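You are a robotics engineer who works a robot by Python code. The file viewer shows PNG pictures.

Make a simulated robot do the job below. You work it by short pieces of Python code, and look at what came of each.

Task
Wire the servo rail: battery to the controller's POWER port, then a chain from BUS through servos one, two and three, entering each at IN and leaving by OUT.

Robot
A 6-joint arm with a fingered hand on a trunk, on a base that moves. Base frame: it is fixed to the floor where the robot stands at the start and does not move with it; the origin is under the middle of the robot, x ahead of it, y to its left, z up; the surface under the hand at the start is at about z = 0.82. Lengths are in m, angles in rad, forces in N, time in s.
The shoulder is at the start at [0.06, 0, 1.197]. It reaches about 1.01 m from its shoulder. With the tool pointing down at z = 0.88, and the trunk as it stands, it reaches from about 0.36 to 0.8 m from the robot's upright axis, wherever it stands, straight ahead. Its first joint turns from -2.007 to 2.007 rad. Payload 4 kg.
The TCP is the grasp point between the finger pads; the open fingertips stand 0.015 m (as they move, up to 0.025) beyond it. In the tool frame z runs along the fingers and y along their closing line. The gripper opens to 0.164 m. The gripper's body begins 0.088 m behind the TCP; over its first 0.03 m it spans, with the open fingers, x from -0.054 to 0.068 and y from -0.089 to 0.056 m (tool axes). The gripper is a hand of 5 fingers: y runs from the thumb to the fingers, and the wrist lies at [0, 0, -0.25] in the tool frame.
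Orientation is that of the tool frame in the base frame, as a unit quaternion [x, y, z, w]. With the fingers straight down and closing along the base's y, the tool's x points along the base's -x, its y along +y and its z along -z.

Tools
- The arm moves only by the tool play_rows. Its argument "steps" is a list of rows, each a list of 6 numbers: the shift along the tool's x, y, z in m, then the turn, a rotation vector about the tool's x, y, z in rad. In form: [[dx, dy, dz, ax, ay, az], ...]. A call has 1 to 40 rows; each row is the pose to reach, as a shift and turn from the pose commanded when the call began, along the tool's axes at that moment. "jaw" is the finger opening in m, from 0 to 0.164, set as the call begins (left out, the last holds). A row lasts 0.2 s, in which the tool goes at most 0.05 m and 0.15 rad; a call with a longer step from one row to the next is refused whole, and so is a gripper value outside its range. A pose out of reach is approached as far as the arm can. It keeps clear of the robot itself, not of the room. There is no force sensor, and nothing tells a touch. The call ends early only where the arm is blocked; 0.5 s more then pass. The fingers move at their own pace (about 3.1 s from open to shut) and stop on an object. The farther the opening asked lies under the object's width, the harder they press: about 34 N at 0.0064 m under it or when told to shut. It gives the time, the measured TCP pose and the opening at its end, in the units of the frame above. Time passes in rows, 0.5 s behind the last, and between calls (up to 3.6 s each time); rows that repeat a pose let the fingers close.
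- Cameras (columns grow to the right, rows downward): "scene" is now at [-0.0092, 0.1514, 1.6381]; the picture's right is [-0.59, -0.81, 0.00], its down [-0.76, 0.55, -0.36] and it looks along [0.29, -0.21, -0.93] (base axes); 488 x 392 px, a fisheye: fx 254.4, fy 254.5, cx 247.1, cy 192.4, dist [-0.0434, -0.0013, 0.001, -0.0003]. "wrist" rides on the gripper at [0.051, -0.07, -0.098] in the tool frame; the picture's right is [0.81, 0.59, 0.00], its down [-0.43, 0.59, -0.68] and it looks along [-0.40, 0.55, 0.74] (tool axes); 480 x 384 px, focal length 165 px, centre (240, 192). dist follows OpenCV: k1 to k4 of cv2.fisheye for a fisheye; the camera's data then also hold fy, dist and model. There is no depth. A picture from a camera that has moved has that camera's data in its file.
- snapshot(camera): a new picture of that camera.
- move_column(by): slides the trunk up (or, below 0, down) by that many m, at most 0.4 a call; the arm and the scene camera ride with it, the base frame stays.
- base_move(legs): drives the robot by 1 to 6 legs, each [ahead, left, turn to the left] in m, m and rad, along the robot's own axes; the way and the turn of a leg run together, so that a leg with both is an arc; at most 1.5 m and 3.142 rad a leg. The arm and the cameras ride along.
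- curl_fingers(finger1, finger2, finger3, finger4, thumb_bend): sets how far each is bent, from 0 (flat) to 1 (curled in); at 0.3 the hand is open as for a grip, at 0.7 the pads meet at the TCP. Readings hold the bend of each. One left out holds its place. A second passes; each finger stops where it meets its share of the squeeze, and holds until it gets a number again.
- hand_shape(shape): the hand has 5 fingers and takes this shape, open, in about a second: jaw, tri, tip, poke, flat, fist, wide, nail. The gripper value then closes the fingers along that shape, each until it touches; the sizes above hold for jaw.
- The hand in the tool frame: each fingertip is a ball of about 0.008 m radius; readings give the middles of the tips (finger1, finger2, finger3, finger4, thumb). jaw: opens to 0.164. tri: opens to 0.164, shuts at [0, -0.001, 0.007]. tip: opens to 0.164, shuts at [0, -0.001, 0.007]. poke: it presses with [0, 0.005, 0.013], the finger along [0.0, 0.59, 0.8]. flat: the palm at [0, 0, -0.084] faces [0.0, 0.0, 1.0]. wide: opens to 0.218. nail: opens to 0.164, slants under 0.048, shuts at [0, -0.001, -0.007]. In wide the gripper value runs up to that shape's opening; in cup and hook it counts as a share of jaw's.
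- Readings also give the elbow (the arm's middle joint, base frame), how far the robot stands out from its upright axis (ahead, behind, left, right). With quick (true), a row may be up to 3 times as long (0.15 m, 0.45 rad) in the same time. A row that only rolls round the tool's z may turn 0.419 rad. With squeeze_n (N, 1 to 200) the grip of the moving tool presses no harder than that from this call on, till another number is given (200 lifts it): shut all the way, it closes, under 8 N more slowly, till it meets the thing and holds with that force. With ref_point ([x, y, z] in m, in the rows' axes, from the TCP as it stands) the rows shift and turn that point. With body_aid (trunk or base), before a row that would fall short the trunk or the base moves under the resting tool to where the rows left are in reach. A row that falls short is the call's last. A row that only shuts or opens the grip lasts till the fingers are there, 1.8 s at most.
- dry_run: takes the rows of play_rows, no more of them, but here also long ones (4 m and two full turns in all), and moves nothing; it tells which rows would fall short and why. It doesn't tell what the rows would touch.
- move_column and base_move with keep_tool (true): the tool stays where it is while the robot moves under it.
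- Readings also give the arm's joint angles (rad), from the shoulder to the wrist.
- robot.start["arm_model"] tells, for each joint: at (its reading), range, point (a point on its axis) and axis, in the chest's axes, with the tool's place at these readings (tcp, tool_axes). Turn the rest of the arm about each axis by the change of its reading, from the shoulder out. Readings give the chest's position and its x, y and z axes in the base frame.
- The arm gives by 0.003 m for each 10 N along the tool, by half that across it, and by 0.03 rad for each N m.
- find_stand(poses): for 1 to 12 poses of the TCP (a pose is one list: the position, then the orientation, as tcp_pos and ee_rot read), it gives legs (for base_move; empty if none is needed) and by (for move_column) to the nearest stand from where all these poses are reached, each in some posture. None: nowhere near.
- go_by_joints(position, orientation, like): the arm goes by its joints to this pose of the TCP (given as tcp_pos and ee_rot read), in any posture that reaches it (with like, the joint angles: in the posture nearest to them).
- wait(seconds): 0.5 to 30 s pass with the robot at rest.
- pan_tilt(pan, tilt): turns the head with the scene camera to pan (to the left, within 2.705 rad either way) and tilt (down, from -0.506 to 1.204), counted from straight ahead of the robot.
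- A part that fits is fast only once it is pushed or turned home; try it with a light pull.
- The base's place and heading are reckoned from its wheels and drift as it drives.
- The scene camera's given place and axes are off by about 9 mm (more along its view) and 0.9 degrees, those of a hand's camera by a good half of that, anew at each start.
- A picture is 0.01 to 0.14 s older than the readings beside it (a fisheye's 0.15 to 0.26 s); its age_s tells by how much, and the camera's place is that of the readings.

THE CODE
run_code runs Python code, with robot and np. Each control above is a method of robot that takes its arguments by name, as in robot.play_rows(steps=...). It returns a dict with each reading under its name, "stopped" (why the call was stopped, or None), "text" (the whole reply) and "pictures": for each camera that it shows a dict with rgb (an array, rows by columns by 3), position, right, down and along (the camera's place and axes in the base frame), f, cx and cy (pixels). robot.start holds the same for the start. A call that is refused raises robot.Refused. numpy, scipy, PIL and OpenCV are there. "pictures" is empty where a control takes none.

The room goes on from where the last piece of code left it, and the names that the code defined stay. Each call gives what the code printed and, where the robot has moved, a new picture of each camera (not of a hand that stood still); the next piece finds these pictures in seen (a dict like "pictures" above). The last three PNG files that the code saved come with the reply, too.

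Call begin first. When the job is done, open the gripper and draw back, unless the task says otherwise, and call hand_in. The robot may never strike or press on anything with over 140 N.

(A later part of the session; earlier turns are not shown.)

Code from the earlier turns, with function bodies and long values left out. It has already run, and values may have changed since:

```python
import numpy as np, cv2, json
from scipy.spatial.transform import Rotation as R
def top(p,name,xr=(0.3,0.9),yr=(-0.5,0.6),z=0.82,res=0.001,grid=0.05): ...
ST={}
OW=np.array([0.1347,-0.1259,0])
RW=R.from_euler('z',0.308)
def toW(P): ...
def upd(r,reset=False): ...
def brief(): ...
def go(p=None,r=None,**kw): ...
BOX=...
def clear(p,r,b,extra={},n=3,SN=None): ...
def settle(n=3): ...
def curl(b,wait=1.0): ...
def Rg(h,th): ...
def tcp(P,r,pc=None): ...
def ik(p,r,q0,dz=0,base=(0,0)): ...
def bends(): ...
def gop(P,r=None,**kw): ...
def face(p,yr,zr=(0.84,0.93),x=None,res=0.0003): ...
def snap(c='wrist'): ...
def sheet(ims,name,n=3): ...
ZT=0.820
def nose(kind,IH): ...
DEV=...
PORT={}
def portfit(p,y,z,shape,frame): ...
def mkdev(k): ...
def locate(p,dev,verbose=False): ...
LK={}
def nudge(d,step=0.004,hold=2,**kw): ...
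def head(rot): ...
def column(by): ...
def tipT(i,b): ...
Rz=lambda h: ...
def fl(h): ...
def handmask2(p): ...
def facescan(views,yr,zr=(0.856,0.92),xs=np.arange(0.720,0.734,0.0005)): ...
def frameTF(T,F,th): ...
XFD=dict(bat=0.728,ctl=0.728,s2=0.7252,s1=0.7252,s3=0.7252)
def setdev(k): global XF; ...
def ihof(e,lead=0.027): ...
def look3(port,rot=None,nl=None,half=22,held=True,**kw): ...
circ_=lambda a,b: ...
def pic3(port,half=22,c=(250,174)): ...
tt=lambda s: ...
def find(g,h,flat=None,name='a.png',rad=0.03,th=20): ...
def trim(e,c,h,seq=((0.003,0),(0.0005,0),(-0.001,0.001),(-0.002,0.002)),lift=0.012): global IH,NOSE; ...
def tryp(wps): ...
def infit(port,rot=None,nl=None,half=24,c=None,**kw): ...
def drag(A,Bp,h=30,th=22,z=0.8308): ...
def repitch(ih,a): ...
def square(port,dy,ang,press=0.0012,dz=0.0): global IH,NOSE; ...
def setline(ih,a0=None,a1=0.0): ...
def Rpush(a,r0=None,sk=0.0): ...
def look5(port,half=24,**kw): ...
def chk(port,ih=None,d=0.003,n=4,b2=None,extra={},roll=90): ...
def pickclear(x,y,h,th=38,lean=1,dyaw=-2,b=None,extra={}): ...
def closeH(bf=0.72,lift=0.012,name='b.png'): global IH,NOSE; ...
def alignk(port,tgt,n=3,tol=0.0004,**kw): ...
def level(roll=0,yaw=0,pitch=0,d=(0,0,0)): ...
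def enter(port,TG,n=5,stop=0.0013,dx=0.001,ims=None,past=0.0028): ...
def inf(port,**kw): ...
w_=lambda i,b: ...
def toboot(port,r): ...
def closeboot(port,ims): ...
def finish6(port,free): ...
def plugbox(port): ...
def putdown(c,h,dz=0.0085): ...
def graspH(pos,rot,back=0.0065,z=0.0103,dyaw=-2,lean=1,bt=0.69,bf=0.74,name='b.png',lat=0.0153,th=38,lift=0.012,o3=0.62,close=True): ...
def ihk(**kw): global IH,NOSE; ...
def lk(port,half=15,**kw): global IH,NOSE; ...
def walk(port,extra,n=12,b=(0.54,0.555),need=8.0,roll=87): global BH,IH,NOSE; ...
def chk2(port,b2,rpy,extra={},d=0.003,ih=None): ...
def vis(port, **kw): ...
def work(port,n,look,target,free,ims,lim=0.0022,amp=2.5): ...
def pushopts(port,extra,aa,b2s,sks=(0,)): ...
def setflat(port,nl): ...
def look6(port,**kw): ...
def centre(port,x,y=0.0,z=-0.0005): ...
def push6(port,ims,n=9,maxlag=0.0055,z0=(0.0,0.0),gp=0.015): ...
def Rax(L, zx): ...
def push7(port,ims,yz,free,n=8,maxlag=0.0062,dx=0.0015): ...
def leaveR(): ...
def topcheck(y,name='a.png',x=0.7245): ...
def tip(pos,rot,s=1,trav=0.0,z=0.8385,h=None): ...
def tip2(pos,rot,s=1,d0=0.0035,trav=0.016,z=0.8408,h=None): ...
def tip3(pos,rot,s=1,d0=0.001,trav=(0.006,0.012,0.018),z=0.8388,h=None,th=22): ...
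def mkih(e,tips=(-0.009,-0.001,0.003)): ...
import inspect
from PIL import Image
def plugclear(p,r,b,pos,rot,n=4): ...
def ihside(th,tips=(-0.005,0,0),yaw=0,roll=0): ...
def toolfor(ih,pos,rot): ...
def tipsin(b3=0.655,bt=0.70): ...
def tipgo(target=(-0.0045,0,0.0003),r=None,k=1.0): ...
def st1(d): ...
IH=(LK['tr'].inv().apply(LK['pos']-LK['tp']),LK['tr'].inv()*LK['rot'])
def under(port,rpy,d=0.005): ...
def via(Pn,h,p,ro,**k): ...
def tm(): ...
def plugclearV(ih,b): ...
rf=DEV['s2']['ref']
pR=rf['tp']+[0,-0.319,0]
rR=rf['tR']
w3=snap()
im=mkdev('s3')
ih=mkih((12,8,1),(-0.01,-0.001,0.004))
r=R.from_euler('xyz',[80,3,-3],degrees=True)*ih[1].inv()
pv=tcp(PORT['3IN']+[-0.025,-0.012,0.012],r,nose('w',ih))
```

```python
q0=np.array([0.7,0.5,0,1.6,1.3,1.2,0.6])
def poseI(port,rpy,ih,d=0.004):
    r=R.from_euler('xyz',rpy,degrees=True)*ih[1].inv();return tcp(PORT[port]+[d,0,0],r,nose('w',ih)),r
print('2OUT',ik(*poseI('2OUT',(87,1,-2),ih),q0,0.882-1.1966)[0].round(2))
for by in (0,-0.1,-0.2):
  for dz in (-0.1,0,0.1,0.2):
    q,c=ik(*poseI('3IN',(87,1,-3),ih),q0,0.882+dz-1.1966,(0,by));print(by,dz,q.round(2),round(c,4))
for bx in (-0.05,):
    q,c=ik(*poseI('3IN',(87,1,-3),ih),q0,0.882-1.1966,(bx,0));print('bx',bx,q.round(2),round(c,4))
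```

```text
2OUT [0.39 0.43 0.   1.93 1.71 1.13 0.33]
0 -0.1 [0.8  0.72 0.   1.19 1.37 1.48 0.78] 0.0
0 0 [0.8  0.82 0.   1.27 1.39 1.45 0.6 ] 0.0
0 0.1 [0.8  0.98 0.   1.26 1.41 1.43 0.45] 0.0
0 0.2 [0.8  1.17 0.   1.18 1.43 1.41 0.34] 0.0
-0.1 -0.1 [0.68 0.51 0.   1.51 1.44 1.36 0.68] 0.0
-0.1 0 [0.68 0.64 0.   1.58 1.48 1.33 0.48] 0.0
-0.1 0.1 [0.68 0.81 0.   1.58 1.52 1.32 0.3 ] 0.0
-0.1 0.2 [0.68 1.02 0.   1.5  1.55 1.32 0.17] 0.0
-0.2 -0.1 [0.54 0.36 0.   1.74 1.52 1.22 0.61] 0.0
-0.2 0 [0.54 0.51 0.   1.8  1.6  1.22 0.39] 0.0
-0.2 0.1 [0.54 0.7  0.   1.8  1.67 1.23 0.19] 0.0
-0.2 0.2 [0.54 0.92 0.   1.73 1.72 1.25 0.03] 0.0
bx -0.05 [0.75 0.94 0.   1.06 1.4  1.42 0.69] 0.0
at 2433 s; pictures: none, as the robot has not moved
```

```python
gop([0.6,0.0,1.0],Rg(0,20),quiet=True)
r_=upd(robot.pan_tilt(pan=-0.9,tilt=1.1));s=snap('scene')
Image.fromarray(s['rgb']).resize((976,784),Image.BICUBIC).save('a.png')
top(s,'b.png',xr=(-0.4,0.8),yr=(-1.1,0.2),z=0.82,res=0.0015,grid=0.1)
top(s,'c.png',xr=(-0.4,0.8),yr=(-1.1,0.2),z=0.0,res=0.0015,grid=0.1)
print(ST['r']['stands out'])
```

```text
[0.7, 0.346, 0.308, 0.308]
at 2438 s; pictures: scene, wrist, a.png, b.png, c.png
```

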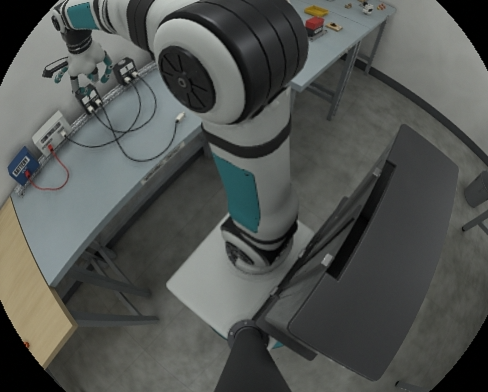

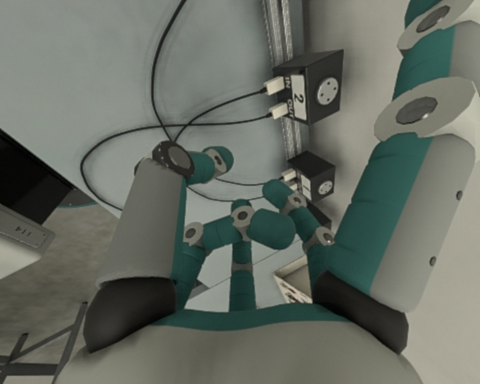

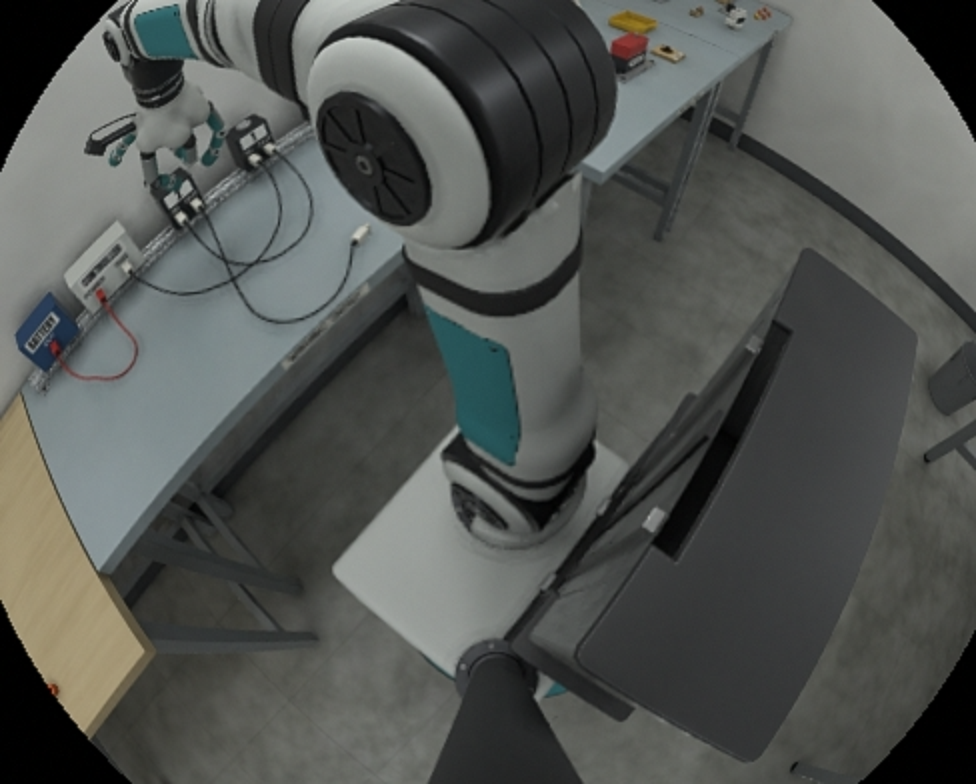

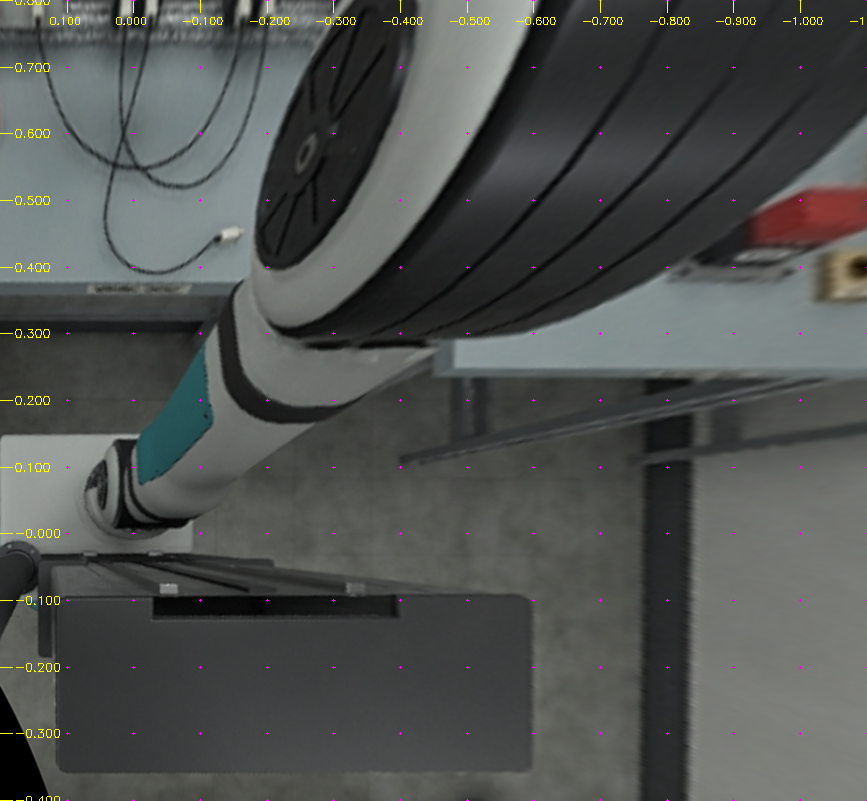

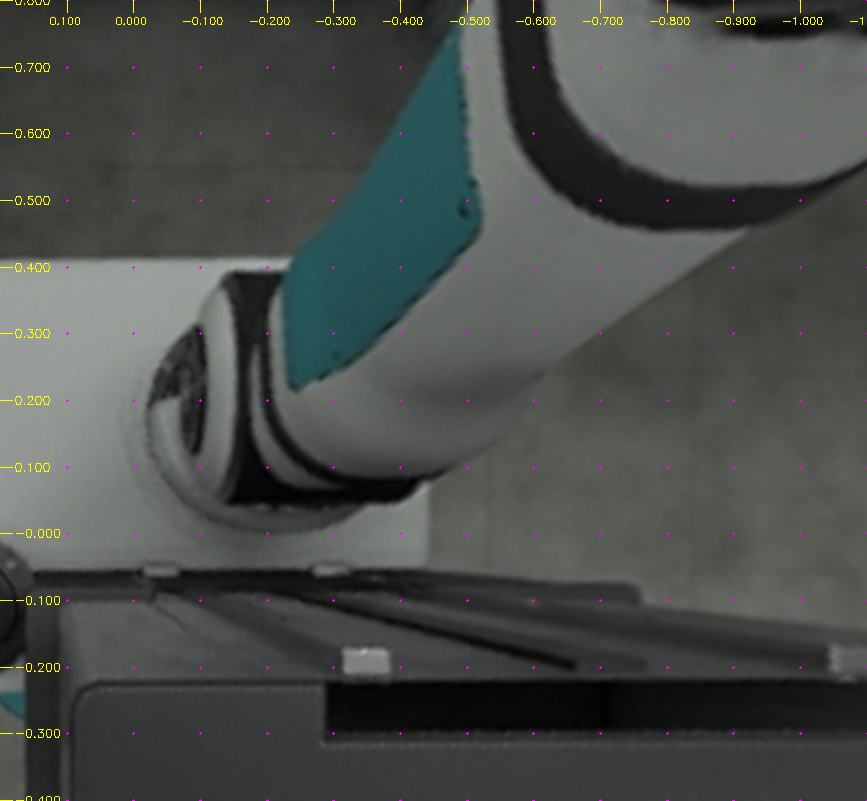

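```python
upd(robot.pan_tilt(pan=-0.15,tilt=0.649))
r_=robot.base_move(legs=[[0,-0.12,0]]);print(r_['stopped'],r_['robot x, y, heading']);upd(r_,True);settle();brief();print(toW(ST['r']['chest position']))
go(pR+[-0.07,0,0.07],rR,quiet=True)
go(pR+[-0.008,0,0.004],rR,step=0.015,hold=3,quiet=True)
w3n=snap();q_=locate(w3n,'s3',True)
for nm in ('3IN','3OUT'): print(portfit(w3n,*DEV['s3']['ports'][nm]))
Image.fromarray(face(w3n,(-0.372,-0.252))[:300,:400]).save('a.png')
```

```text
None [0.1714, -0.2399, 0.303]
t 2442.4 p [ 0.6023 -0.1214  1.008 ] err [0. 0. 0.] rerr [0. 0. 0.] w 0.0993 stop None J [-0.005, 0.021, 0.0, 1.62, -0.007, 1.143, 1.269]
[ 0.0025 -0.1196  0.8813]
loc [0.99, 0.98, 0.99, 1.0, 0.99, 1.0, 0.99, 0.96, 0.97] shift [0.0288 2.5601 0.6191] res 1.3
(array([ 0.7252, -0.2987,  0.8667]), np.float32(0.8939011))
(array([ 0.7252, -0.3338,  0.8663]), np.float32(0.886804))
at 2447 s; pictures: scene, wrist, a.png
```

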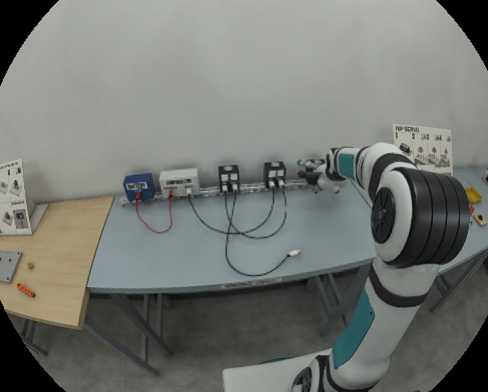

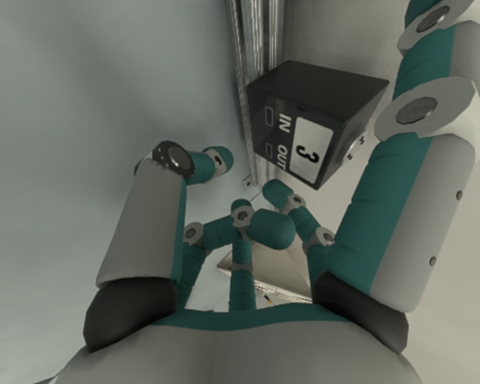

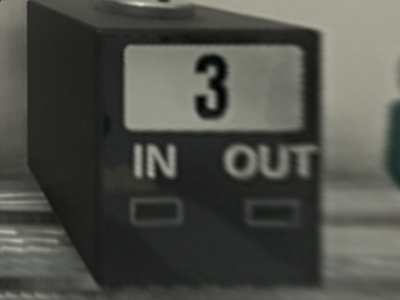

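```python
nudge([-0.03,0,0.03],step=0.015,hold=0)
r=R.from_euler('xyz',[80,3,-3],degrees=True)*ih[1].inv()
go(pv+[-0.02,0,0.02],r,quiet=True);go(pv,r,step=0.012,hold=3,quiet=True)
w3b=snap();facescan([w3n,w3b],(-0.343,-0.286),xs=np.arange(0.718,0.73,0.0005))
for x in (0.7252,0.724,0.723,0.722):
    XF=x;print(x,[[portfit(w_,*DEV['s3']['ports'][nm])[0][1:].round(4) for nm in ('3IN','3OUT')] for w_ in (w3n,w3b)])
setdev('s3');print(ST['r']['joint angles'])
```

```text
[(np.float64(0.722), np.float64(0.95))]
0.7252 [[array([-0.2987,  0.8667]), array([-0.3338,  0.8663])], [array([-0.2926,  0.8648]), array([-0.3275,  0.8645])]]
0.724 [[array([-0.2977,  0.8678]), array([-0.3323,  0.8674])], [array([-0.2934,  0.8663]), array([-0.328,  0.866])]]
0.723 [[array([-0.2968,  0.8687]), array([-0.3311,  0.8683])], [array([-0.2941,  0.8676]), array([-0.3283,  0.8673])]]
0.722 [[array([-0.296 ,  0.8696]), array([-0.3298,  0.8692])], [array([-0.2948,  0.8689]), array([-0.3287,  0.8686])]]
[0.688, 0.508, 0.0, 1.681, 1.377, 1.276, 0.473]
at 2453 s; pictures: scene, wrist
```

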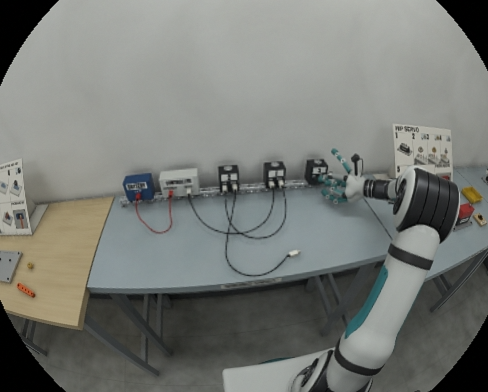

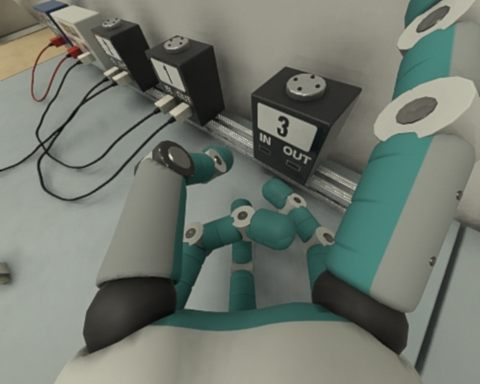

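```python
XFD['s3']=0.722;setdev('s3');DEV['s3']['ref']=w3b;im=mkdev('s3');Image.fromarray(im).save('b.png')
BOX['s3']=([0.7213,-0.346,0.84],[0.777,-0.277,0.928]);BOX['rail']=([0.730,-0.42,0.82],[0.78,0.42,0.842])
nudge([-0.04,0,0.04],step=0.02,hold=0)
gop([0.58,-0.26,0.95],Rg(-20,25),quiet=True)
gop([0.46,-0.13,0.92],Rg(-75,20),quiet=True)
pos,rot=find([0.442,-0.137],-78,flat=False)
```

```text
3IN [ 0.722  -0.2948  0.8689] 0.83
3OUT [ 0.722  -0.3287  0.8686] 0.86
[(0.208, False), (0.208, False), (0.209, False)]
on edge [ 0.4434 -0.1373  0.8273] -79.1
at 2461 s; pictures: scene, wrist, b.png, a.png
```

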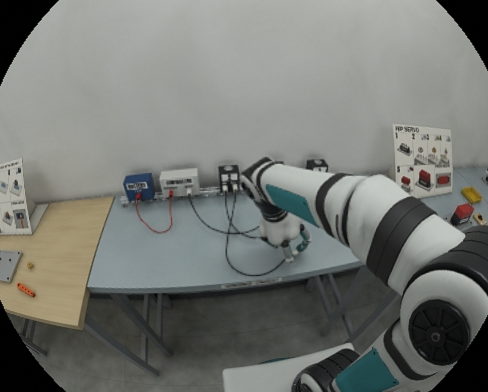

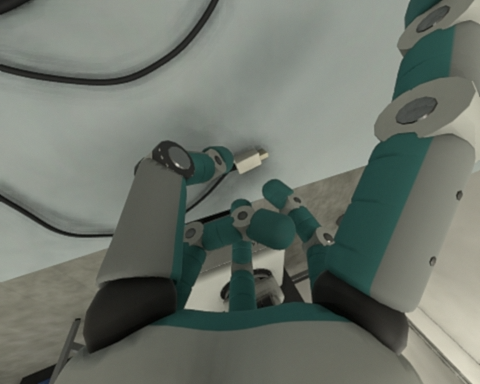

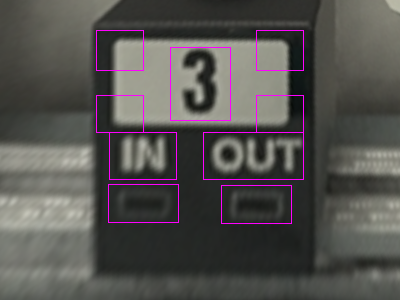

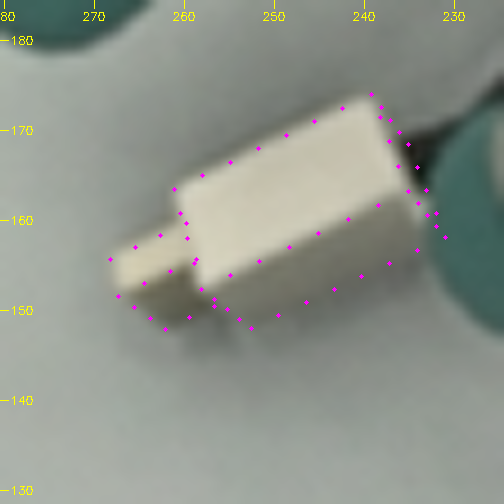

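```python
curl([None,0.645,None,None,None],0.5)
graspH(pos,rot,back=0.0072,lean=1,bt=0.715,bf=0.72,o3=0.6,th=42,z=0.0102,lift=0)
print(ST['r']['bend'],ST['r']['fingertips'])
```

```text
clear [(np.float64(8.4), 'table', 'f5.1'), (np.float64(164.3), 's2', 'cam')]
Traceback (most recent call last):
  File "code327", line 9, in graspH
    g([0,0,0.018]+0.001*l,hold=1,step=0.008);e1=terr();t0=list(ST['r']['fingertips'][4])
    ~^^^^^^^^^^^^^^^^^^^^^^^^^^^^^^^^^^^^^^^
  File "code327", line 8, in <lambda>
    g=lambda d,**k:go(tcp(P+d,r,T),r,quiet=True,**k)
                   ~~^^^^^^^^^^^^^^^^^^^^^^^^^^^^^^^
  File "code4", line 48, in go
    return path([(ST['cp'] if p is None else p,ST['cR'] if r is None else r)],**kw)
  File "code23", line 9, in path
    if 'every row is in reach' not in t: raise RuntimeError(t)
                                         ^^^^^^^^^^^^^^^^^^^^^
RuntimeError: would fall short: row 1, 2, 3 (row 1: joint 6 at its end (1 is at the shoulder); short by 0.004 m and 0.105 rad; another posture of the arm reaches the last pose; with body_aid the robot looks for a place from which the rows are in reach)
fingertips at the last pose, as now bent (base frame): [[0.708, -0.118, 0.911], [0.604, -0.128, 0.863], [0.579, -0.121, 0.849], [0.605, -0.09, 0.903], [0.61, -0.106, 0.849]]
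at 2464 s; pictures: scene, wrist
```

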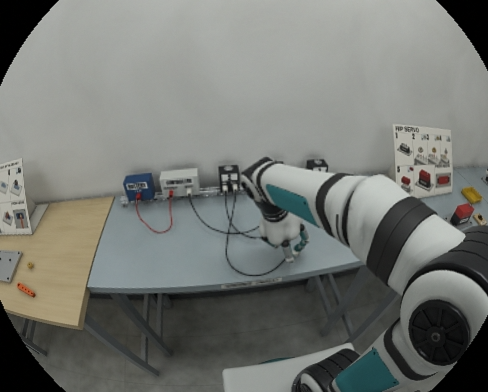

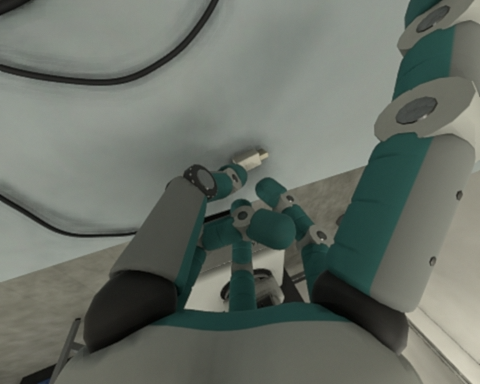

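```python
print(ST['r']['joint angles'])
def gpose(pos,h,th=42,lean=1,dyaw=-2):
    f,l=fl(h);T_=np.array([0,-0.0056,0.0053]);F_=tipT(2,0.635);r=R.from_rotvec(-f*np.radians(lean))*Rz(h+dyaw)*frameTF(T_,F_,th);Pp=np.r_[pos[:2],ZT+0.0102]-0.007*f+0.0153*l;return tcp(Pp,r,T_),r
qn=np.array(ST['r']['joint angles'])
for by in (-0.12,-0.06,0):
  for dz in (-0.15,0,0.15,0.3):
    q,c=ik(*gpose(pos,-79),qn,0.882+dz-1.1966,(0,by));print(by,dz,q.round(2),round(c,4))
for h in (-70,-60,-50): print(h,ik(*gpose(pos,h),qn,0.882-1.1966,(0,-0.12))[0].round(2))
```

```text
[-0.229, -0.143, 0.0, 2.15, -0.377, 1.168, 2.997]
-0.12 -0.15 [-0.4  -0.06  0.    1.89 -0.68  1.61  2.98] 0.0
-0.12 0 [-0.4   0.09  0.    2.12 -0.71  1.32  3.22] 0.0
-0.12 0.15 [-0.4   0.39  0.    2.19 -0.82  1.04  3.5 ] 0.0
-0.12 0.3 [-0.4   0.79  0.    2.1  -0.99  0.85  3.8 ] 0.0
-0.06 -0.15 [-0.26 -0.12  0.    1.95 -0.72  1.52  2.88] 0.0
-0.06 0 [-0.26  0.04  0.    2.18 -0.77  1.23  3.14] 0.0
-0.06 0.15 [-0.26  0.35  0.    2.26 -0.92  0.97  3.47] 0.0
-0.06 0.3 [-0.26  0.77  0.    2.16 -1.15  0.81  3.83] 0.0
0 -0.15 [-0.11 -0.15  0.    1.98 -0.75  1.42  2.77] 0.0
0 0 [-0.11  0.01  0.    2.22 -0.83  1.14  3.06] 0.0
0 0.15 [-0.11  0.33  0.    2.29 -1.03  0.9   3.43] 0.0
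0 0.3 [-0.11  0.76  0.    2.19 -1.31  0.77  3.84] 0.0
-70 [-0.42  0.02  0.    2.2  -0.77  1.23  3.15]
-60 [-0.44 -0.06  0.    2.29 -0.83  1.14  3.06]
-50 [-0.44 -0.15  0.    2.38 -0.89  1.04  2.96]
at 2464 s; pictures: none, as the robot has not moved
```

```python
for by,dz in ((0,-0.07),(0.03,-0.06),(0.05,-0.06)):
    p_,r_=gpose(pos,-79);print(by,dz,ik(p_,r_,qn,0.882+dz-1.1966,(0,by))[0].round(2),ik(p_+[0,0,0.03],r_,qn,0.882+dz-1.1966,(0,by))[0].round(2))
gop([0.5,-0.17,0.95],Rg(-50,20),quiet=True)
r_=robot.base_move(legs=[[0,0.15,0]]);print(r_['stopped'],r_['robot x, y, heading']);upd(r_,True);settle();print(toW(ST['r']['chest position']))
column(-0.06)
gop([0.46,-0.13,0.91],Rg(-75,24),quiet=True)
pos,rot=find([0.443,-0.137],-79,flat=False,th=26)
print(ST['r']['joint angles'],tryp([gpose(pos,head(rot))]))
```

```text
0 -0.07 [-0.11 -0.09  0.    2.12 -0.78  1.27  2.91] [-0.11 -0.12  0.    2.08 -0.76  1.33  2.86]
0.03 -0.06 [-0.03 -0.08  0.    2.15 -0.8   1.21  2.88] [-0.03 -0.11  0.    2.1  -0.78  1.26  2.82]
0.05 -0.06 [ 0.02 -0.08  0.    2.15 -0.82  1.17  2.85] [ 0.02 -0.12  0.    2.1  -0.79  1.23  2.79]
None [0.1266, -0.0948, 0.299]
[0.0015 0.0306 0.881 ]
chest [0.1283, -0.0956, 0.8215] []
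t 2471.0 p [ 0.5009 -0.0214  0.9594] err [0.     0.0001 0.    ] rerr [0. 0. 0.] w 0.1026 stop None J [-0.04, -0.168, 0.0, 1.787, -0.279, 1.316, 2.208]
[(0.343, False), (0.344, False), (0.344, False)]
on edge [ 0.4415 -0.1382  0.8273] -79.8
[0.112, -0.213, 0.0, 2.093, -0.473, 1.152, 2.686] every row is in reach
at 2475 s; pictures: scene, wrist, a.png
```

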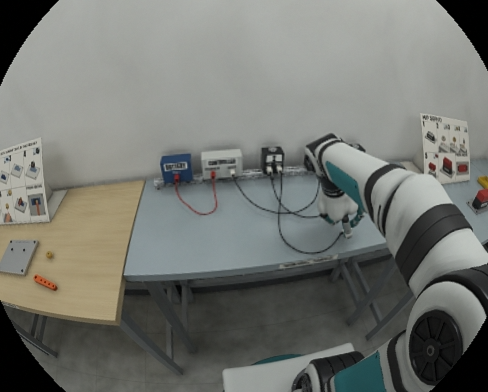

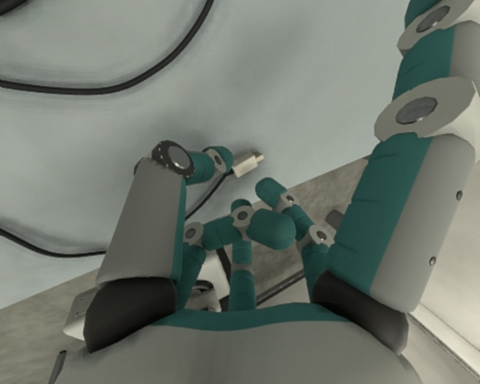

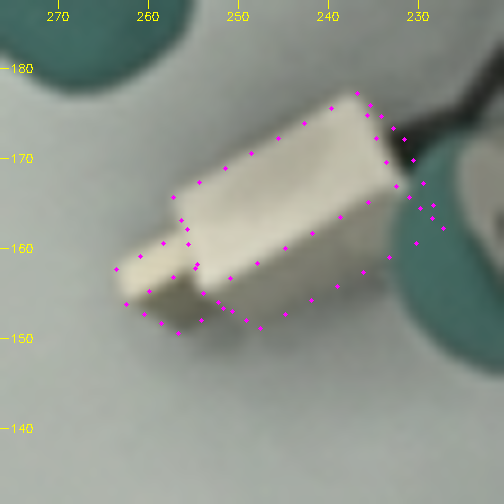

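```python
graspH(pos,rot,back=0.0072,lean=1,bt=0.715,bf=0.72,o3=0.6,th=42,z=0.0102,lift=0)
print(ST['r']['bend'],ST['r']['fingertips'],ST['r']['joint angles'])
```

```text
clear [(np.float64(8.4), 'table', 'f5.1'), (np.float64(165.5), 's2', 'cam')]
track err [ 0.2829  1.8405 -0.4614] [ 1.628  -0.2127 -0.7806]
err [-0.1824 -0.0321 -0.6934] tips [-7.4 16.8  8.9] [ -9.4 -17.1   8.8] [0.0, 0.64, 0.6, 1.0, 0.71] 34.0 [ 0.  -5.9  5.2]
thumb moved; raised [-5.8 17.  10.1] [ -8.  -17.3  10.6] [0.0, 0.64, 0.6, 1.0, 0.71] 34.4 [-0.1 -6.5  5.7]
plug moved [-1.1975  2.0088 -0.9895]
[0.0, 0.64, 0.6, 1.0, 0.71] [[0.1115, -0.036, -0.011], [0.012, 0.0168, 0.0073], [-0.0173, 0.0233, 0.0071], [0.0204, 0.0053, -0.0464], [-0.0001, -0.0065, 0.0057]] [-0.028, -0.091, 0.0, 2.145, -0.796, 1.21, 2.878]
at 2484 s; pictures: scene, wrist, b.png
```

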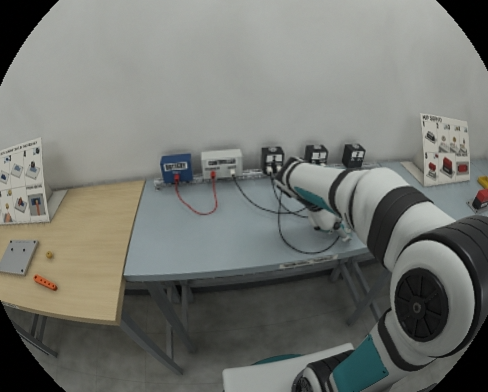

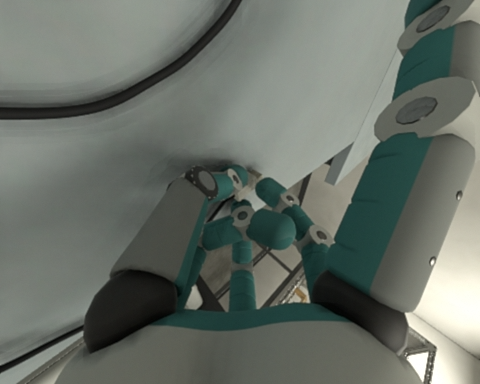

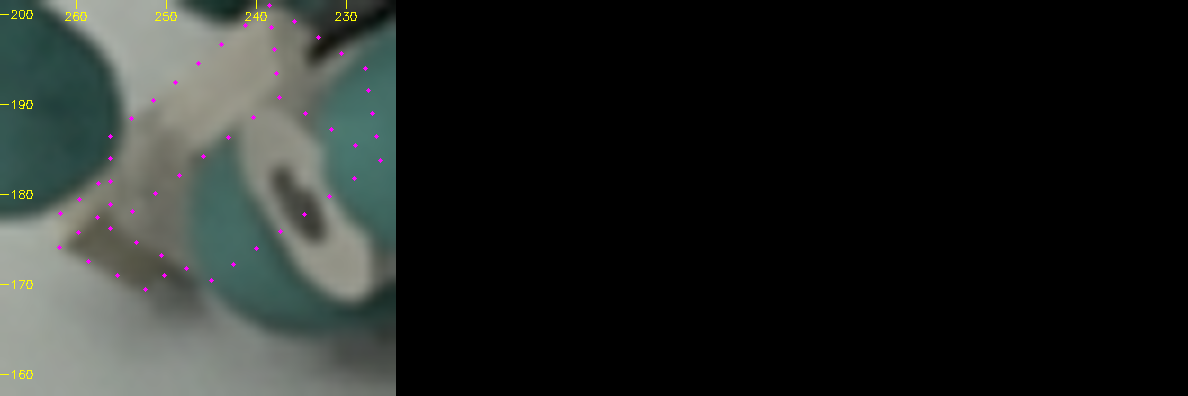

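```python
f_,l_=fl(head(rot));nudge(-0.0018*f_+[0,0,-0.0004],margin=-5)
closeH(0.72,0);print(ST['r']['bend'],ST['r']['fingertips'])
```

```text
tips [-8.7 17.1  9.3] [-3.4 -7.4  9. ] [0.0, 0.64, 0.63, 1.0, 0.69] 25.1
closed [ 0.45   -0.1388  0.8265] [ -1.1   1.3 -73.2]
[0.0, 0.64, 0.63, 1.0, 0.69] [[0.1115, -0.036, -0.011], [0.012, 0.0168, 0.0073], [-0.0093, 0.0144, 0.0108], [0.0204, 0.0053, -0.0464], [0.0004, -0.0083, 0.0062]]
at 2487 s; pictures: scene, wrist, b.png
```

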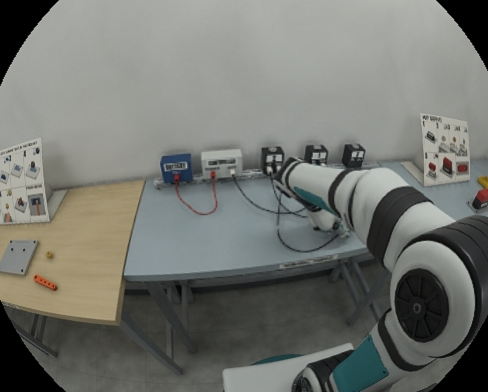

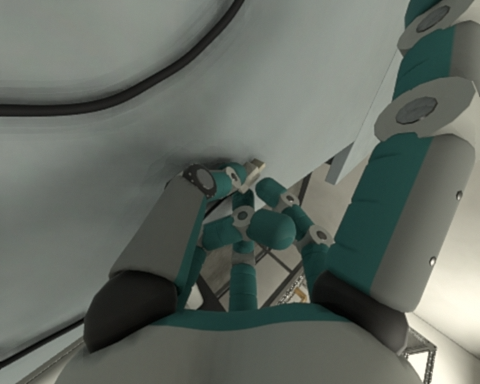

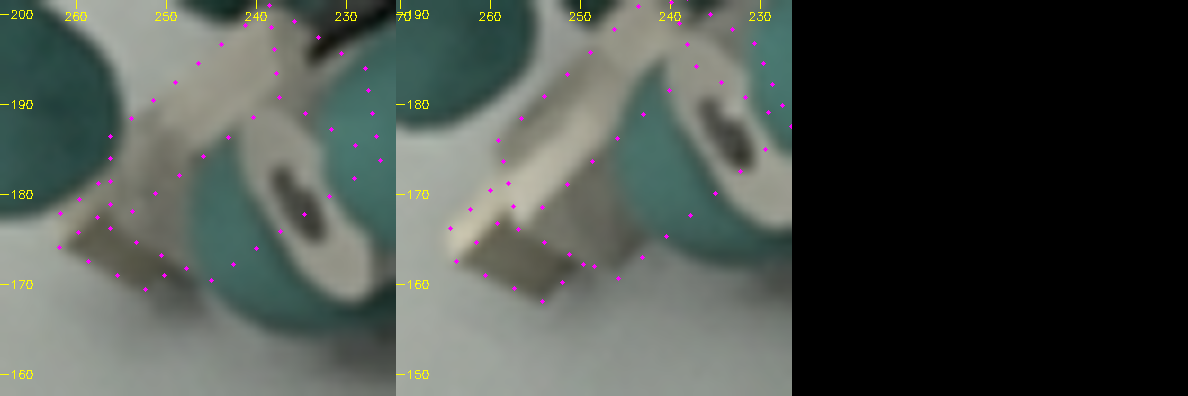

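```python
nudge([0,0,0.007],margin=-5)
ims=[ihk(),ihk()]
nudge([0.012,-0.004,0.01],step=0.006,margin=-5);ims.append(ihk())
BH=bends()
for rpy in [(87,1,-3),(84,2,-3)]: print(rpy,chk2('3IN',0.645,rpy,{},d=0.0045))
sheet(ims,'a.png',3)
```

```text
in hand: tips in plug [-10.4  -1.1   4.4] line [2.8 3.5] rpy [8.5 6.4 6.1] nose [32.3  0.7 -8.2] rms 11.5 gap 25.1
      [0.0, 0.64, 0.64, 1.0, 0.69] [-9.3 14.4 10.8  0.4 -8.3  6.2]
in hand: tips in plug [-11.   -0.5   5. ] line [1.9 3.2] rpy [8.7 6.9 5.3] nose [32.9 -0.1 -9.1] rms 11.0 gap 25.1
      [0.0, 0.64, 0.64, 1.0, 0.69] [-9.3 14.4 10.8  0.4 -8.3  6.2]
in hand: tips in plug [-10.   -0.9   4.5] line [4. 3.] rpy [8.9 4.9 7. ] nose [32.   1.1 -7.4] rms 10.3 gap 25.1
      [0.0, 0.64, 0.64, 1.0, 0.69] [-9.3 14.4 10.8  0.4 -8.3  6.2]
(87, 1, -3) [(5.8, 'table', 'f3.0'), (6.1, 's3', 'f2.2'), (21.3, 'rail', 'f2.1')]
(84, 2, -3) [(6.2, 's3', 'f2.2'), (9.5, 'table', 'f3.0'), (22.9, 'rail', 'f2.1')]
at 2489 s; pictures: scene, wrist, a.png
```

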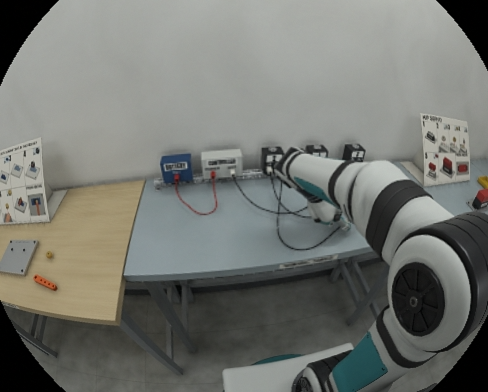

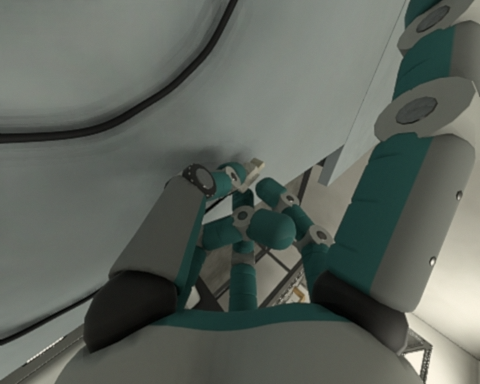

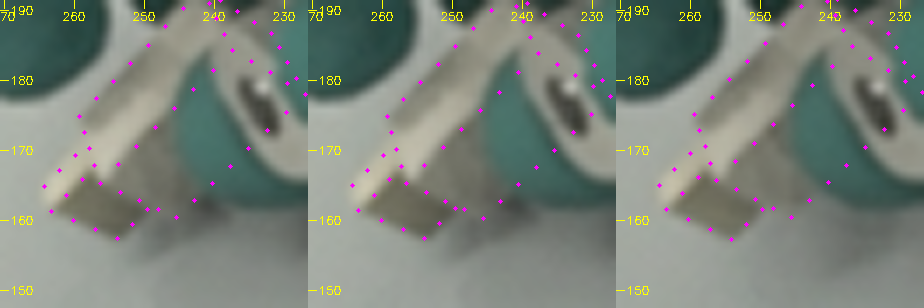

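```python
ims=[]
via([0.50,-0.185,0.865],-55,0,0)
via([0.57,-0.215,0.90],-28,0,5,hold=1);ims.append(ihk())
column(0.06)
r_=robot.base_move(legs=[[0,-0.16,0]],keep_tool=True);print(r_['stopped'],r_['robot x, y, heading']);upd(r_,True);settle();brief();print(toW(ST['r']['chest position']))
ims.append(ihk());sheet(ims,'a.png',2)
```

```text
in hand: tips in plug [-10.1  -0.2   5.3] line [2.5 3.6] rpy [8.8 4.3 6.7] nose [32.5  0.4 -8.1] rms 8.0 gap 24.9
      [0.0, 0.64, 0.64, 1.0, 0.69] [-8.9 14.2 11.3  0.4 -8.3  6.2]
chest [0.1281, -0.0975, 0.8805] []
t 2494.3 p [ 0.5435 -0.1958  0.9109] err [0.     0.     0.0004] rerr [0. 0. 0.] w 0.1019 stop None J [0.33, -0.134, 0.0, 2.135, -0.471, 0.511, 1.854]
None [0.1736, -0.2512, 0.302]
t 2499.0 p [ 0.5444 -0.1994  0.9111] err [-0.     -0.0001  0.    ] rerr [0. 0. 0.] w 0.1019 stop None J [-0.103, -0.19, 0.0, 2.185, -0.728, 0.742, 2.391]
[ 0.0017 -0.132   0.8796]
in hand: tips in plug [-10.   -0.3   5.2] line [2.1 3.6] rpy [8.8 4.5 6.4] nose [32.4  0.4 -8.1] rms 8.2 gap 24.9
      [0.0, 0.64, 0.64, 1.0, 0.69] [-8.9 14.2 11.3  0.4 -8.3  6.2]
at 2499 s; pictures: scene, wrist, a.png
```

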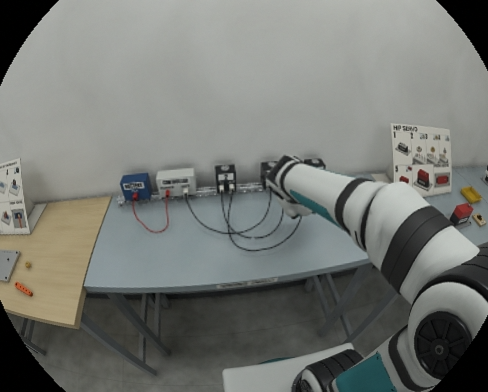

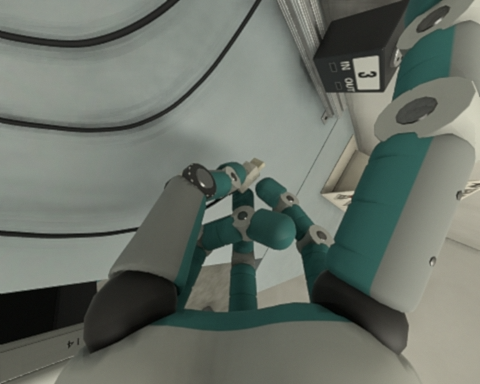

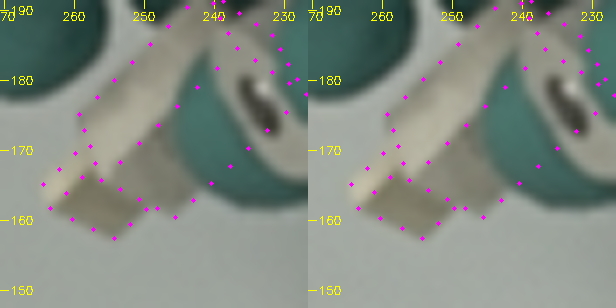

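```python
P=PORT['3IN'];ims=[]
via([0.62,-0.26,0.925],-12,5,25)
via([0.66,-0.29,0.915],-4,8,55,hold=1);ims.append(ihk())
via(P+[-0.035,0,0.014],-3,4,80,hold=2,margin=2)
w=snap();q_=locate(w,'s3',True)
LK['c']=(255,168);ims.append(cv2.resize(lk('3IN',half=20),(308,308)));tm()
BH=bends()
for rpy in [(87,1,-3),(85,2,-3)]: print(rpy,chk2('3IN',0.645,rpy,{},d=0.0045),ik(*poseI('3IN',rpy,IH),np.array(ST['r']['joint angles']),0.88-1.1966,(0,-0.132))[0].round(2))
sheet(ims,'a.png',2)
```

```text
in hand: tips in plug [-9.1 -0.8  4.6] line [ 3.6 -1.3] rpy [13.7  1.6  7.3] nose [31.7  1.5 -5.7] rms 6.8 gap 24.9
      [0.0, 0.64, 0.64, 1.0, 0.69] [-8.9 14.2 11.3  0.4 -8.3  6.2]
loc [0.98, 0.99, 0.99, 1.0, 0.99, 1.0, 0.99, 0.48, 0.93] shift [-1.8125  4.9543  0.1391] res 1.2
e -37.5 7.1 11.5 | ray 49.2 -77.3 | rpy 78.8 3.2 -2.6 | lag -3.4 5.8 -0.4 | tips -8.8 -1.2 4.1 gap 24.9 th -8.3 6.2 cmdx 654.8
      tipsmid [-68.7   2.8  15.8] nose raw [-38.8   5.6  14.6] [0.0, 0.64, 0.64, 1.0, 0.69]
(87, 1, -3) [(4.4, 's3', 'f2.2'), (9.1, 'table', 'f3.0'), (19.5, 'rail', 'f2.1')] [0.64 0.62 0.   1.54 1.35 1.34 0.66]
(85, 2, -3) [(4.5, 's3', 'f2.2'), (12.2, 'table', 'f3.0'), (19.8, 'wall', 'f1.2')] [0.63 0.61 0.   1.54 1.32 1.32 0.68]
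at 2505 s; pictures: scene, wrist, a.png
```

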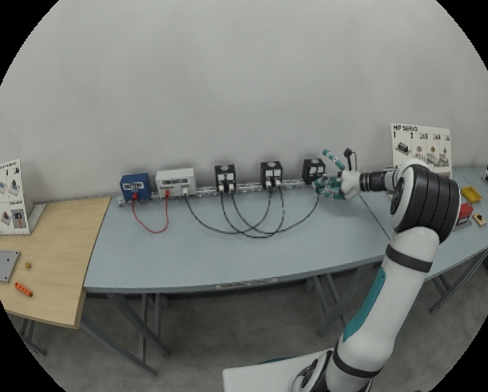

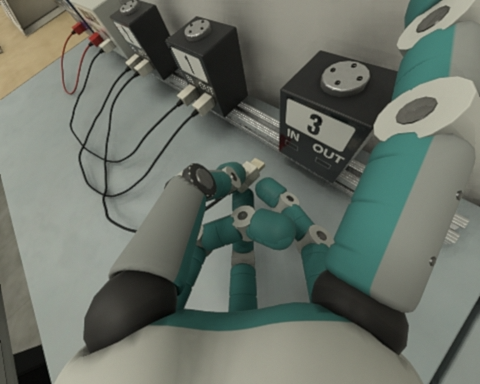

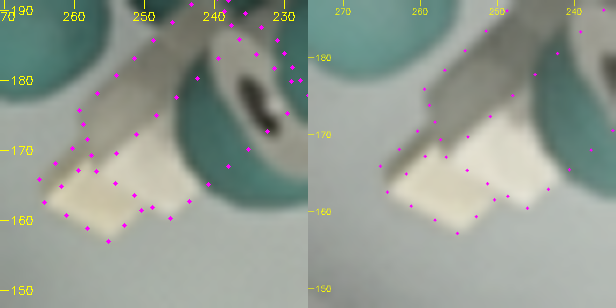

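```python
def shiftW(d):
    global OW
    d=np.array(d);OW=OW-RW.apply(d);ST['cp']=ST['cp']+d;ST['p']=ST['p']+d
for k in range(3):
    w=snap();q_=locate(w,'s3',True);shiftW(q_['position']-w['position'])
ims=[lk('3IN',half=20)];tm()
TG=np.array([0.001,0.001,-0.0025])
e=LK['e']-TG;level(roll=86,pitch=1.5,yaw=-3,d=(-0.014-e[0],-e[1],-e[2]+0.002));ims.append(lk('3IN',half=20));tm()
sheet(ims,'a.png',2)
```

```text
loc [0.98, 0.99, 0.99, 1.0, 0.99, 1.0, 0.99, 0.47, 0.93] shift [-1.7981  4.9525  0.1447] res 1.2
loc [0.98, 0.99, 0.99, 1.0, 0.99, 1.0, 0.99, 0.47, 0.93] shift [-0.0536  0.1704  0.1173] res 1.2
loc [0.98, 0.99, 0.99, 1.0, 0.99, 1.0, 0.99, 0.46, 0.92] shift [0.0013 0.0365 0.0174] res 1.2
e -37.5 7.0 11.7 | ray 49.1 -77.2 | rpy 78.9 2.9 -2.8 | lag -1.6 0.7 -0.6 | tips -8.6 -1.4 4.0 gap 24.9 th -8.3 6.2 cmdx 652.9
      tipsmid [-68.7   2.8  15.9] nose raw [-38.9   5.5  14.9] [0.0, 0.64, 0.64, 1.0, 0.69]
e -13.0 0.8 -0.5 | ray 17.5 -27.1 | rpy 85.6 2.5 -3.2 | lag -1.8 0.2 -0.4 | tips -8.6 -1.7 3.9 gap 24.9 th -8.3 6.2 cmdx 677.2
      tipsmid [-44.4  -3.6   2.6] nose raw [-14.6  -1.2   2.7] [0.0, 0.64, 0.64, 1.0, 0.69]
at 2507 s; pictures: scene, wrist, a.png
```

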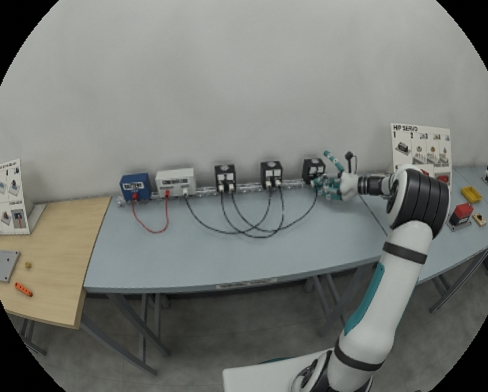

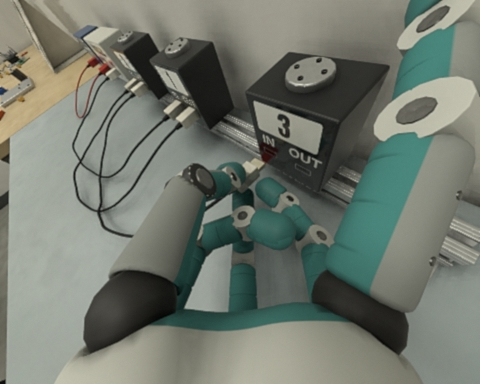

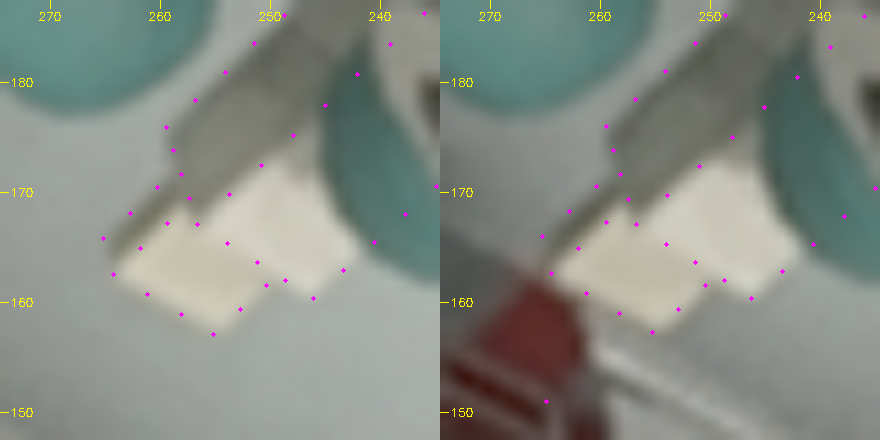

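```python
TG=np.array([0.001,0.0013,-0.0026]);ims=[]
e=LK['e']-TG;level(roll=87,pitch=1.5,yaw=-3,d=(-0.0055-e[0],-e[1],-e[2]*0.9));ims.append(lk('3IN'));tm()
enter('3IN',TG,n=5,ims=ims);tm()
sheet(ims,'a.png',3)
```

```text
e -3.5 0.6 -0.8 | ray 5.1 -7.6 | rpy 86.1 1.2 -4.1 | lag -0.9 -0.0 1.1 | tips -8.6 -1.7 4.0 gap 24.9 th -8.3 6.2 cmdx 685.6
      tipsmid [-35.   -3.4   1.5] nose raw [-5.1 -1.4  2.3] [0.0, 0.64, 0.64, 1.0, 0.69]
e -2.5 1.2 -3.0 | ray 4.4 -7.8 | rpy 85.8 1.1 -4.0 | lag -0.8 0.1 -0.2 | tips -8.5 -1.8 3.8 gap 24.9 th -8.3 6.2 cmdx 686.6
e -1.7 0.7 -1.9 | ray 2.8 -5.1 | rpy 85.8 1.2 -4.5 | lag -0.9 -0.3 0.6 | tips -8.4 -2.0 3.8 gap 24.9 th -8.3 6.2 cmdx 687.6
e -0.5 2.1 -4.1 | ray 2.7 -5.1 | rpy 86.1 2.2 -3.4 | lag -0.9 0.2 -0.6 | tips -8.6 -2.0 3.8 gap 24.9 th -8.3 6.2 cmdx 688.6
e -0.5 2.0 -3.2 | ray 2.7 -4.2 | rpy 86.4 2.3 -3.4 | lag -1.2 0.6 -0.6 | tips -8.7 -1.9 3.9 gap 24.9 th -8.3 6.2 cmdx 688.8
e -0.7 0.9 -3.3 | ray 1.8 -4.7 | rpy 86.3 2.0 -3.3 | lag -1.6 -0.0 -1.2 | tips -8.7 -1.8 3.9 gap 24.9 th -8.3 6.2 cmdx 689.0
      tipsmid [-32.2  -3.5  -0.6] nose raw [-2.3 -1.2 -0.1] [0.0, 0.64, 0.64, 1.0, 0.69]
at 2512 s; pictures: scene, wrist, a.png
```

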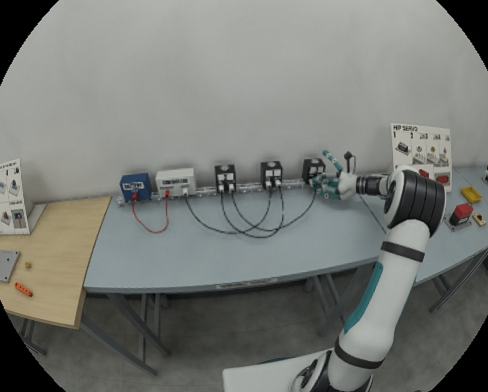

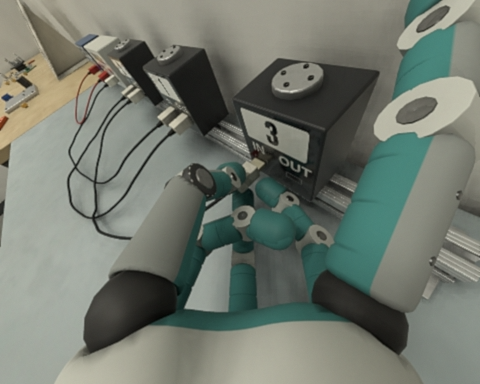

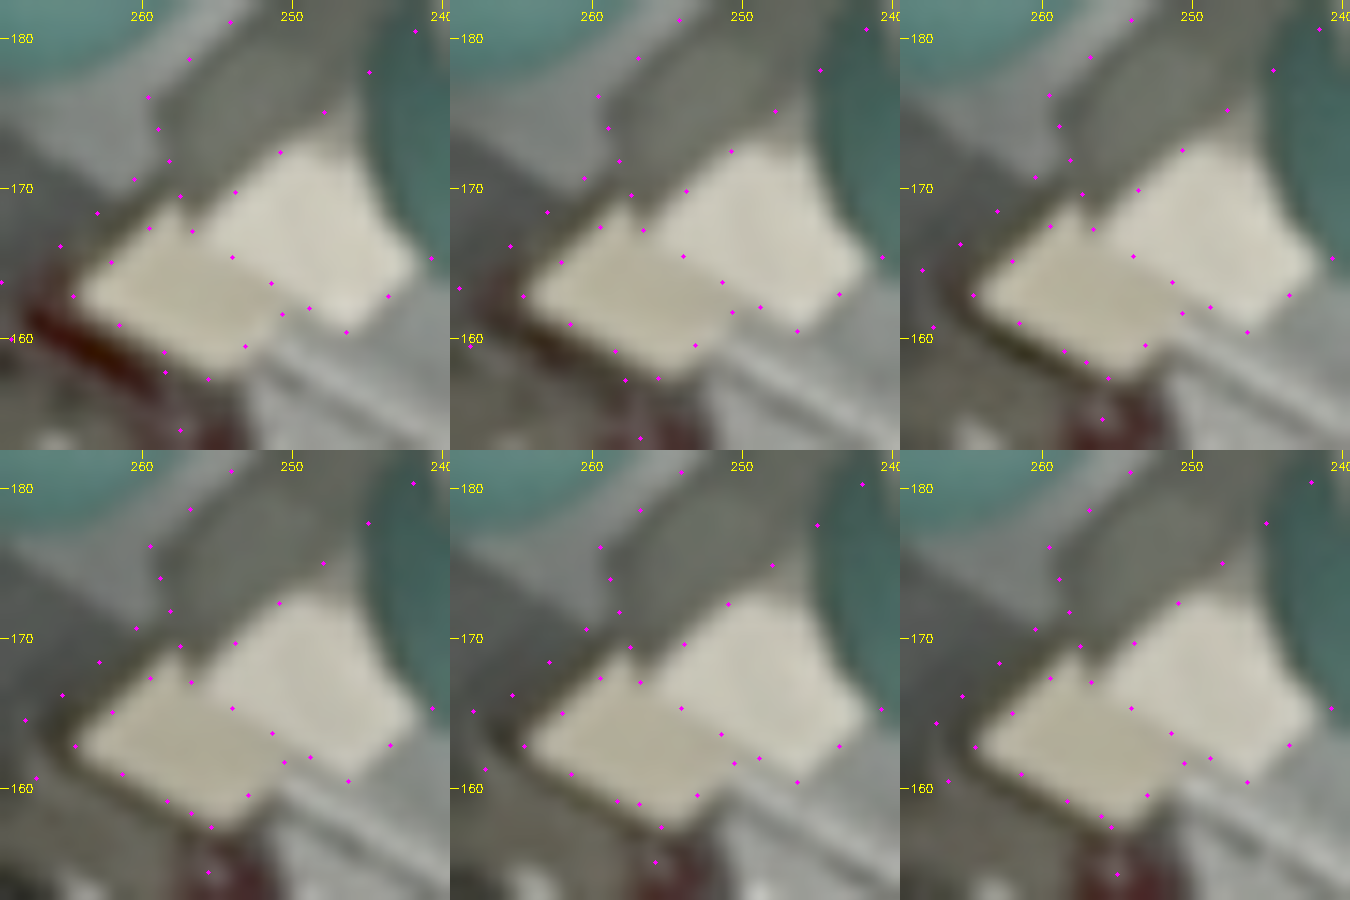

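```python
ims=[]
def st1(d,port='3IN'):
    nudge(np.array(d)*1e-3);ims.append(lk(port));tm()
st1([0.8,0.2,0.6]);st1([0.8,0,0]);st1([0.7,0,0])
sheet(ims,'a.png',3)
```

```text
e -0.7 1.6 -2.4 | ray 2.4 -3.7 | rpy 87.0 2.4 -4.0 | lag -2.3 0.6 -0.9 | tips -8.6 -2.0 4.0 gap 24.9 th -8.3 6.2 cmdx 689.8
      tipsmid [-32.2  -2.7   0.3] nose raw [-2.4 -0.6  0.9] [0.0, 0.64, 0.64, 1.0, 0.69]
e 0.5 2.1 -1.3 | ray 1.4 -0.3 | rpy 87.2 1.7 -2.0 | lag -2.3 0.2 0.2 | tips -9.0 -1.9 4.3 gap 25.5 th -8.3 6.2 cmdx 690.6
      tipsmid [-31.3  -3.4   1.1] nose raw [-1.1 -0.   1.9] [0.0, 0.64, 0.64, 1.0, 0.69]
e 0.6 1.6 -1.1 | ray 0.8 0.1 | rpy 87.7 1.5 -2.4 | lag -2.5 -0.3 0.1 | tips -8.7 -2.1 4.2 gap 25.5 th -8.3 6.2 cmdx 691.3
      tipsmid [-31.   -3.7   1.1] nose raw [-1.1 -0.6  2.2] [0.0, 0.64, 0.64, 1.0, 0.69]
at 2514 s; pictures: scene, wrist, a.png
```

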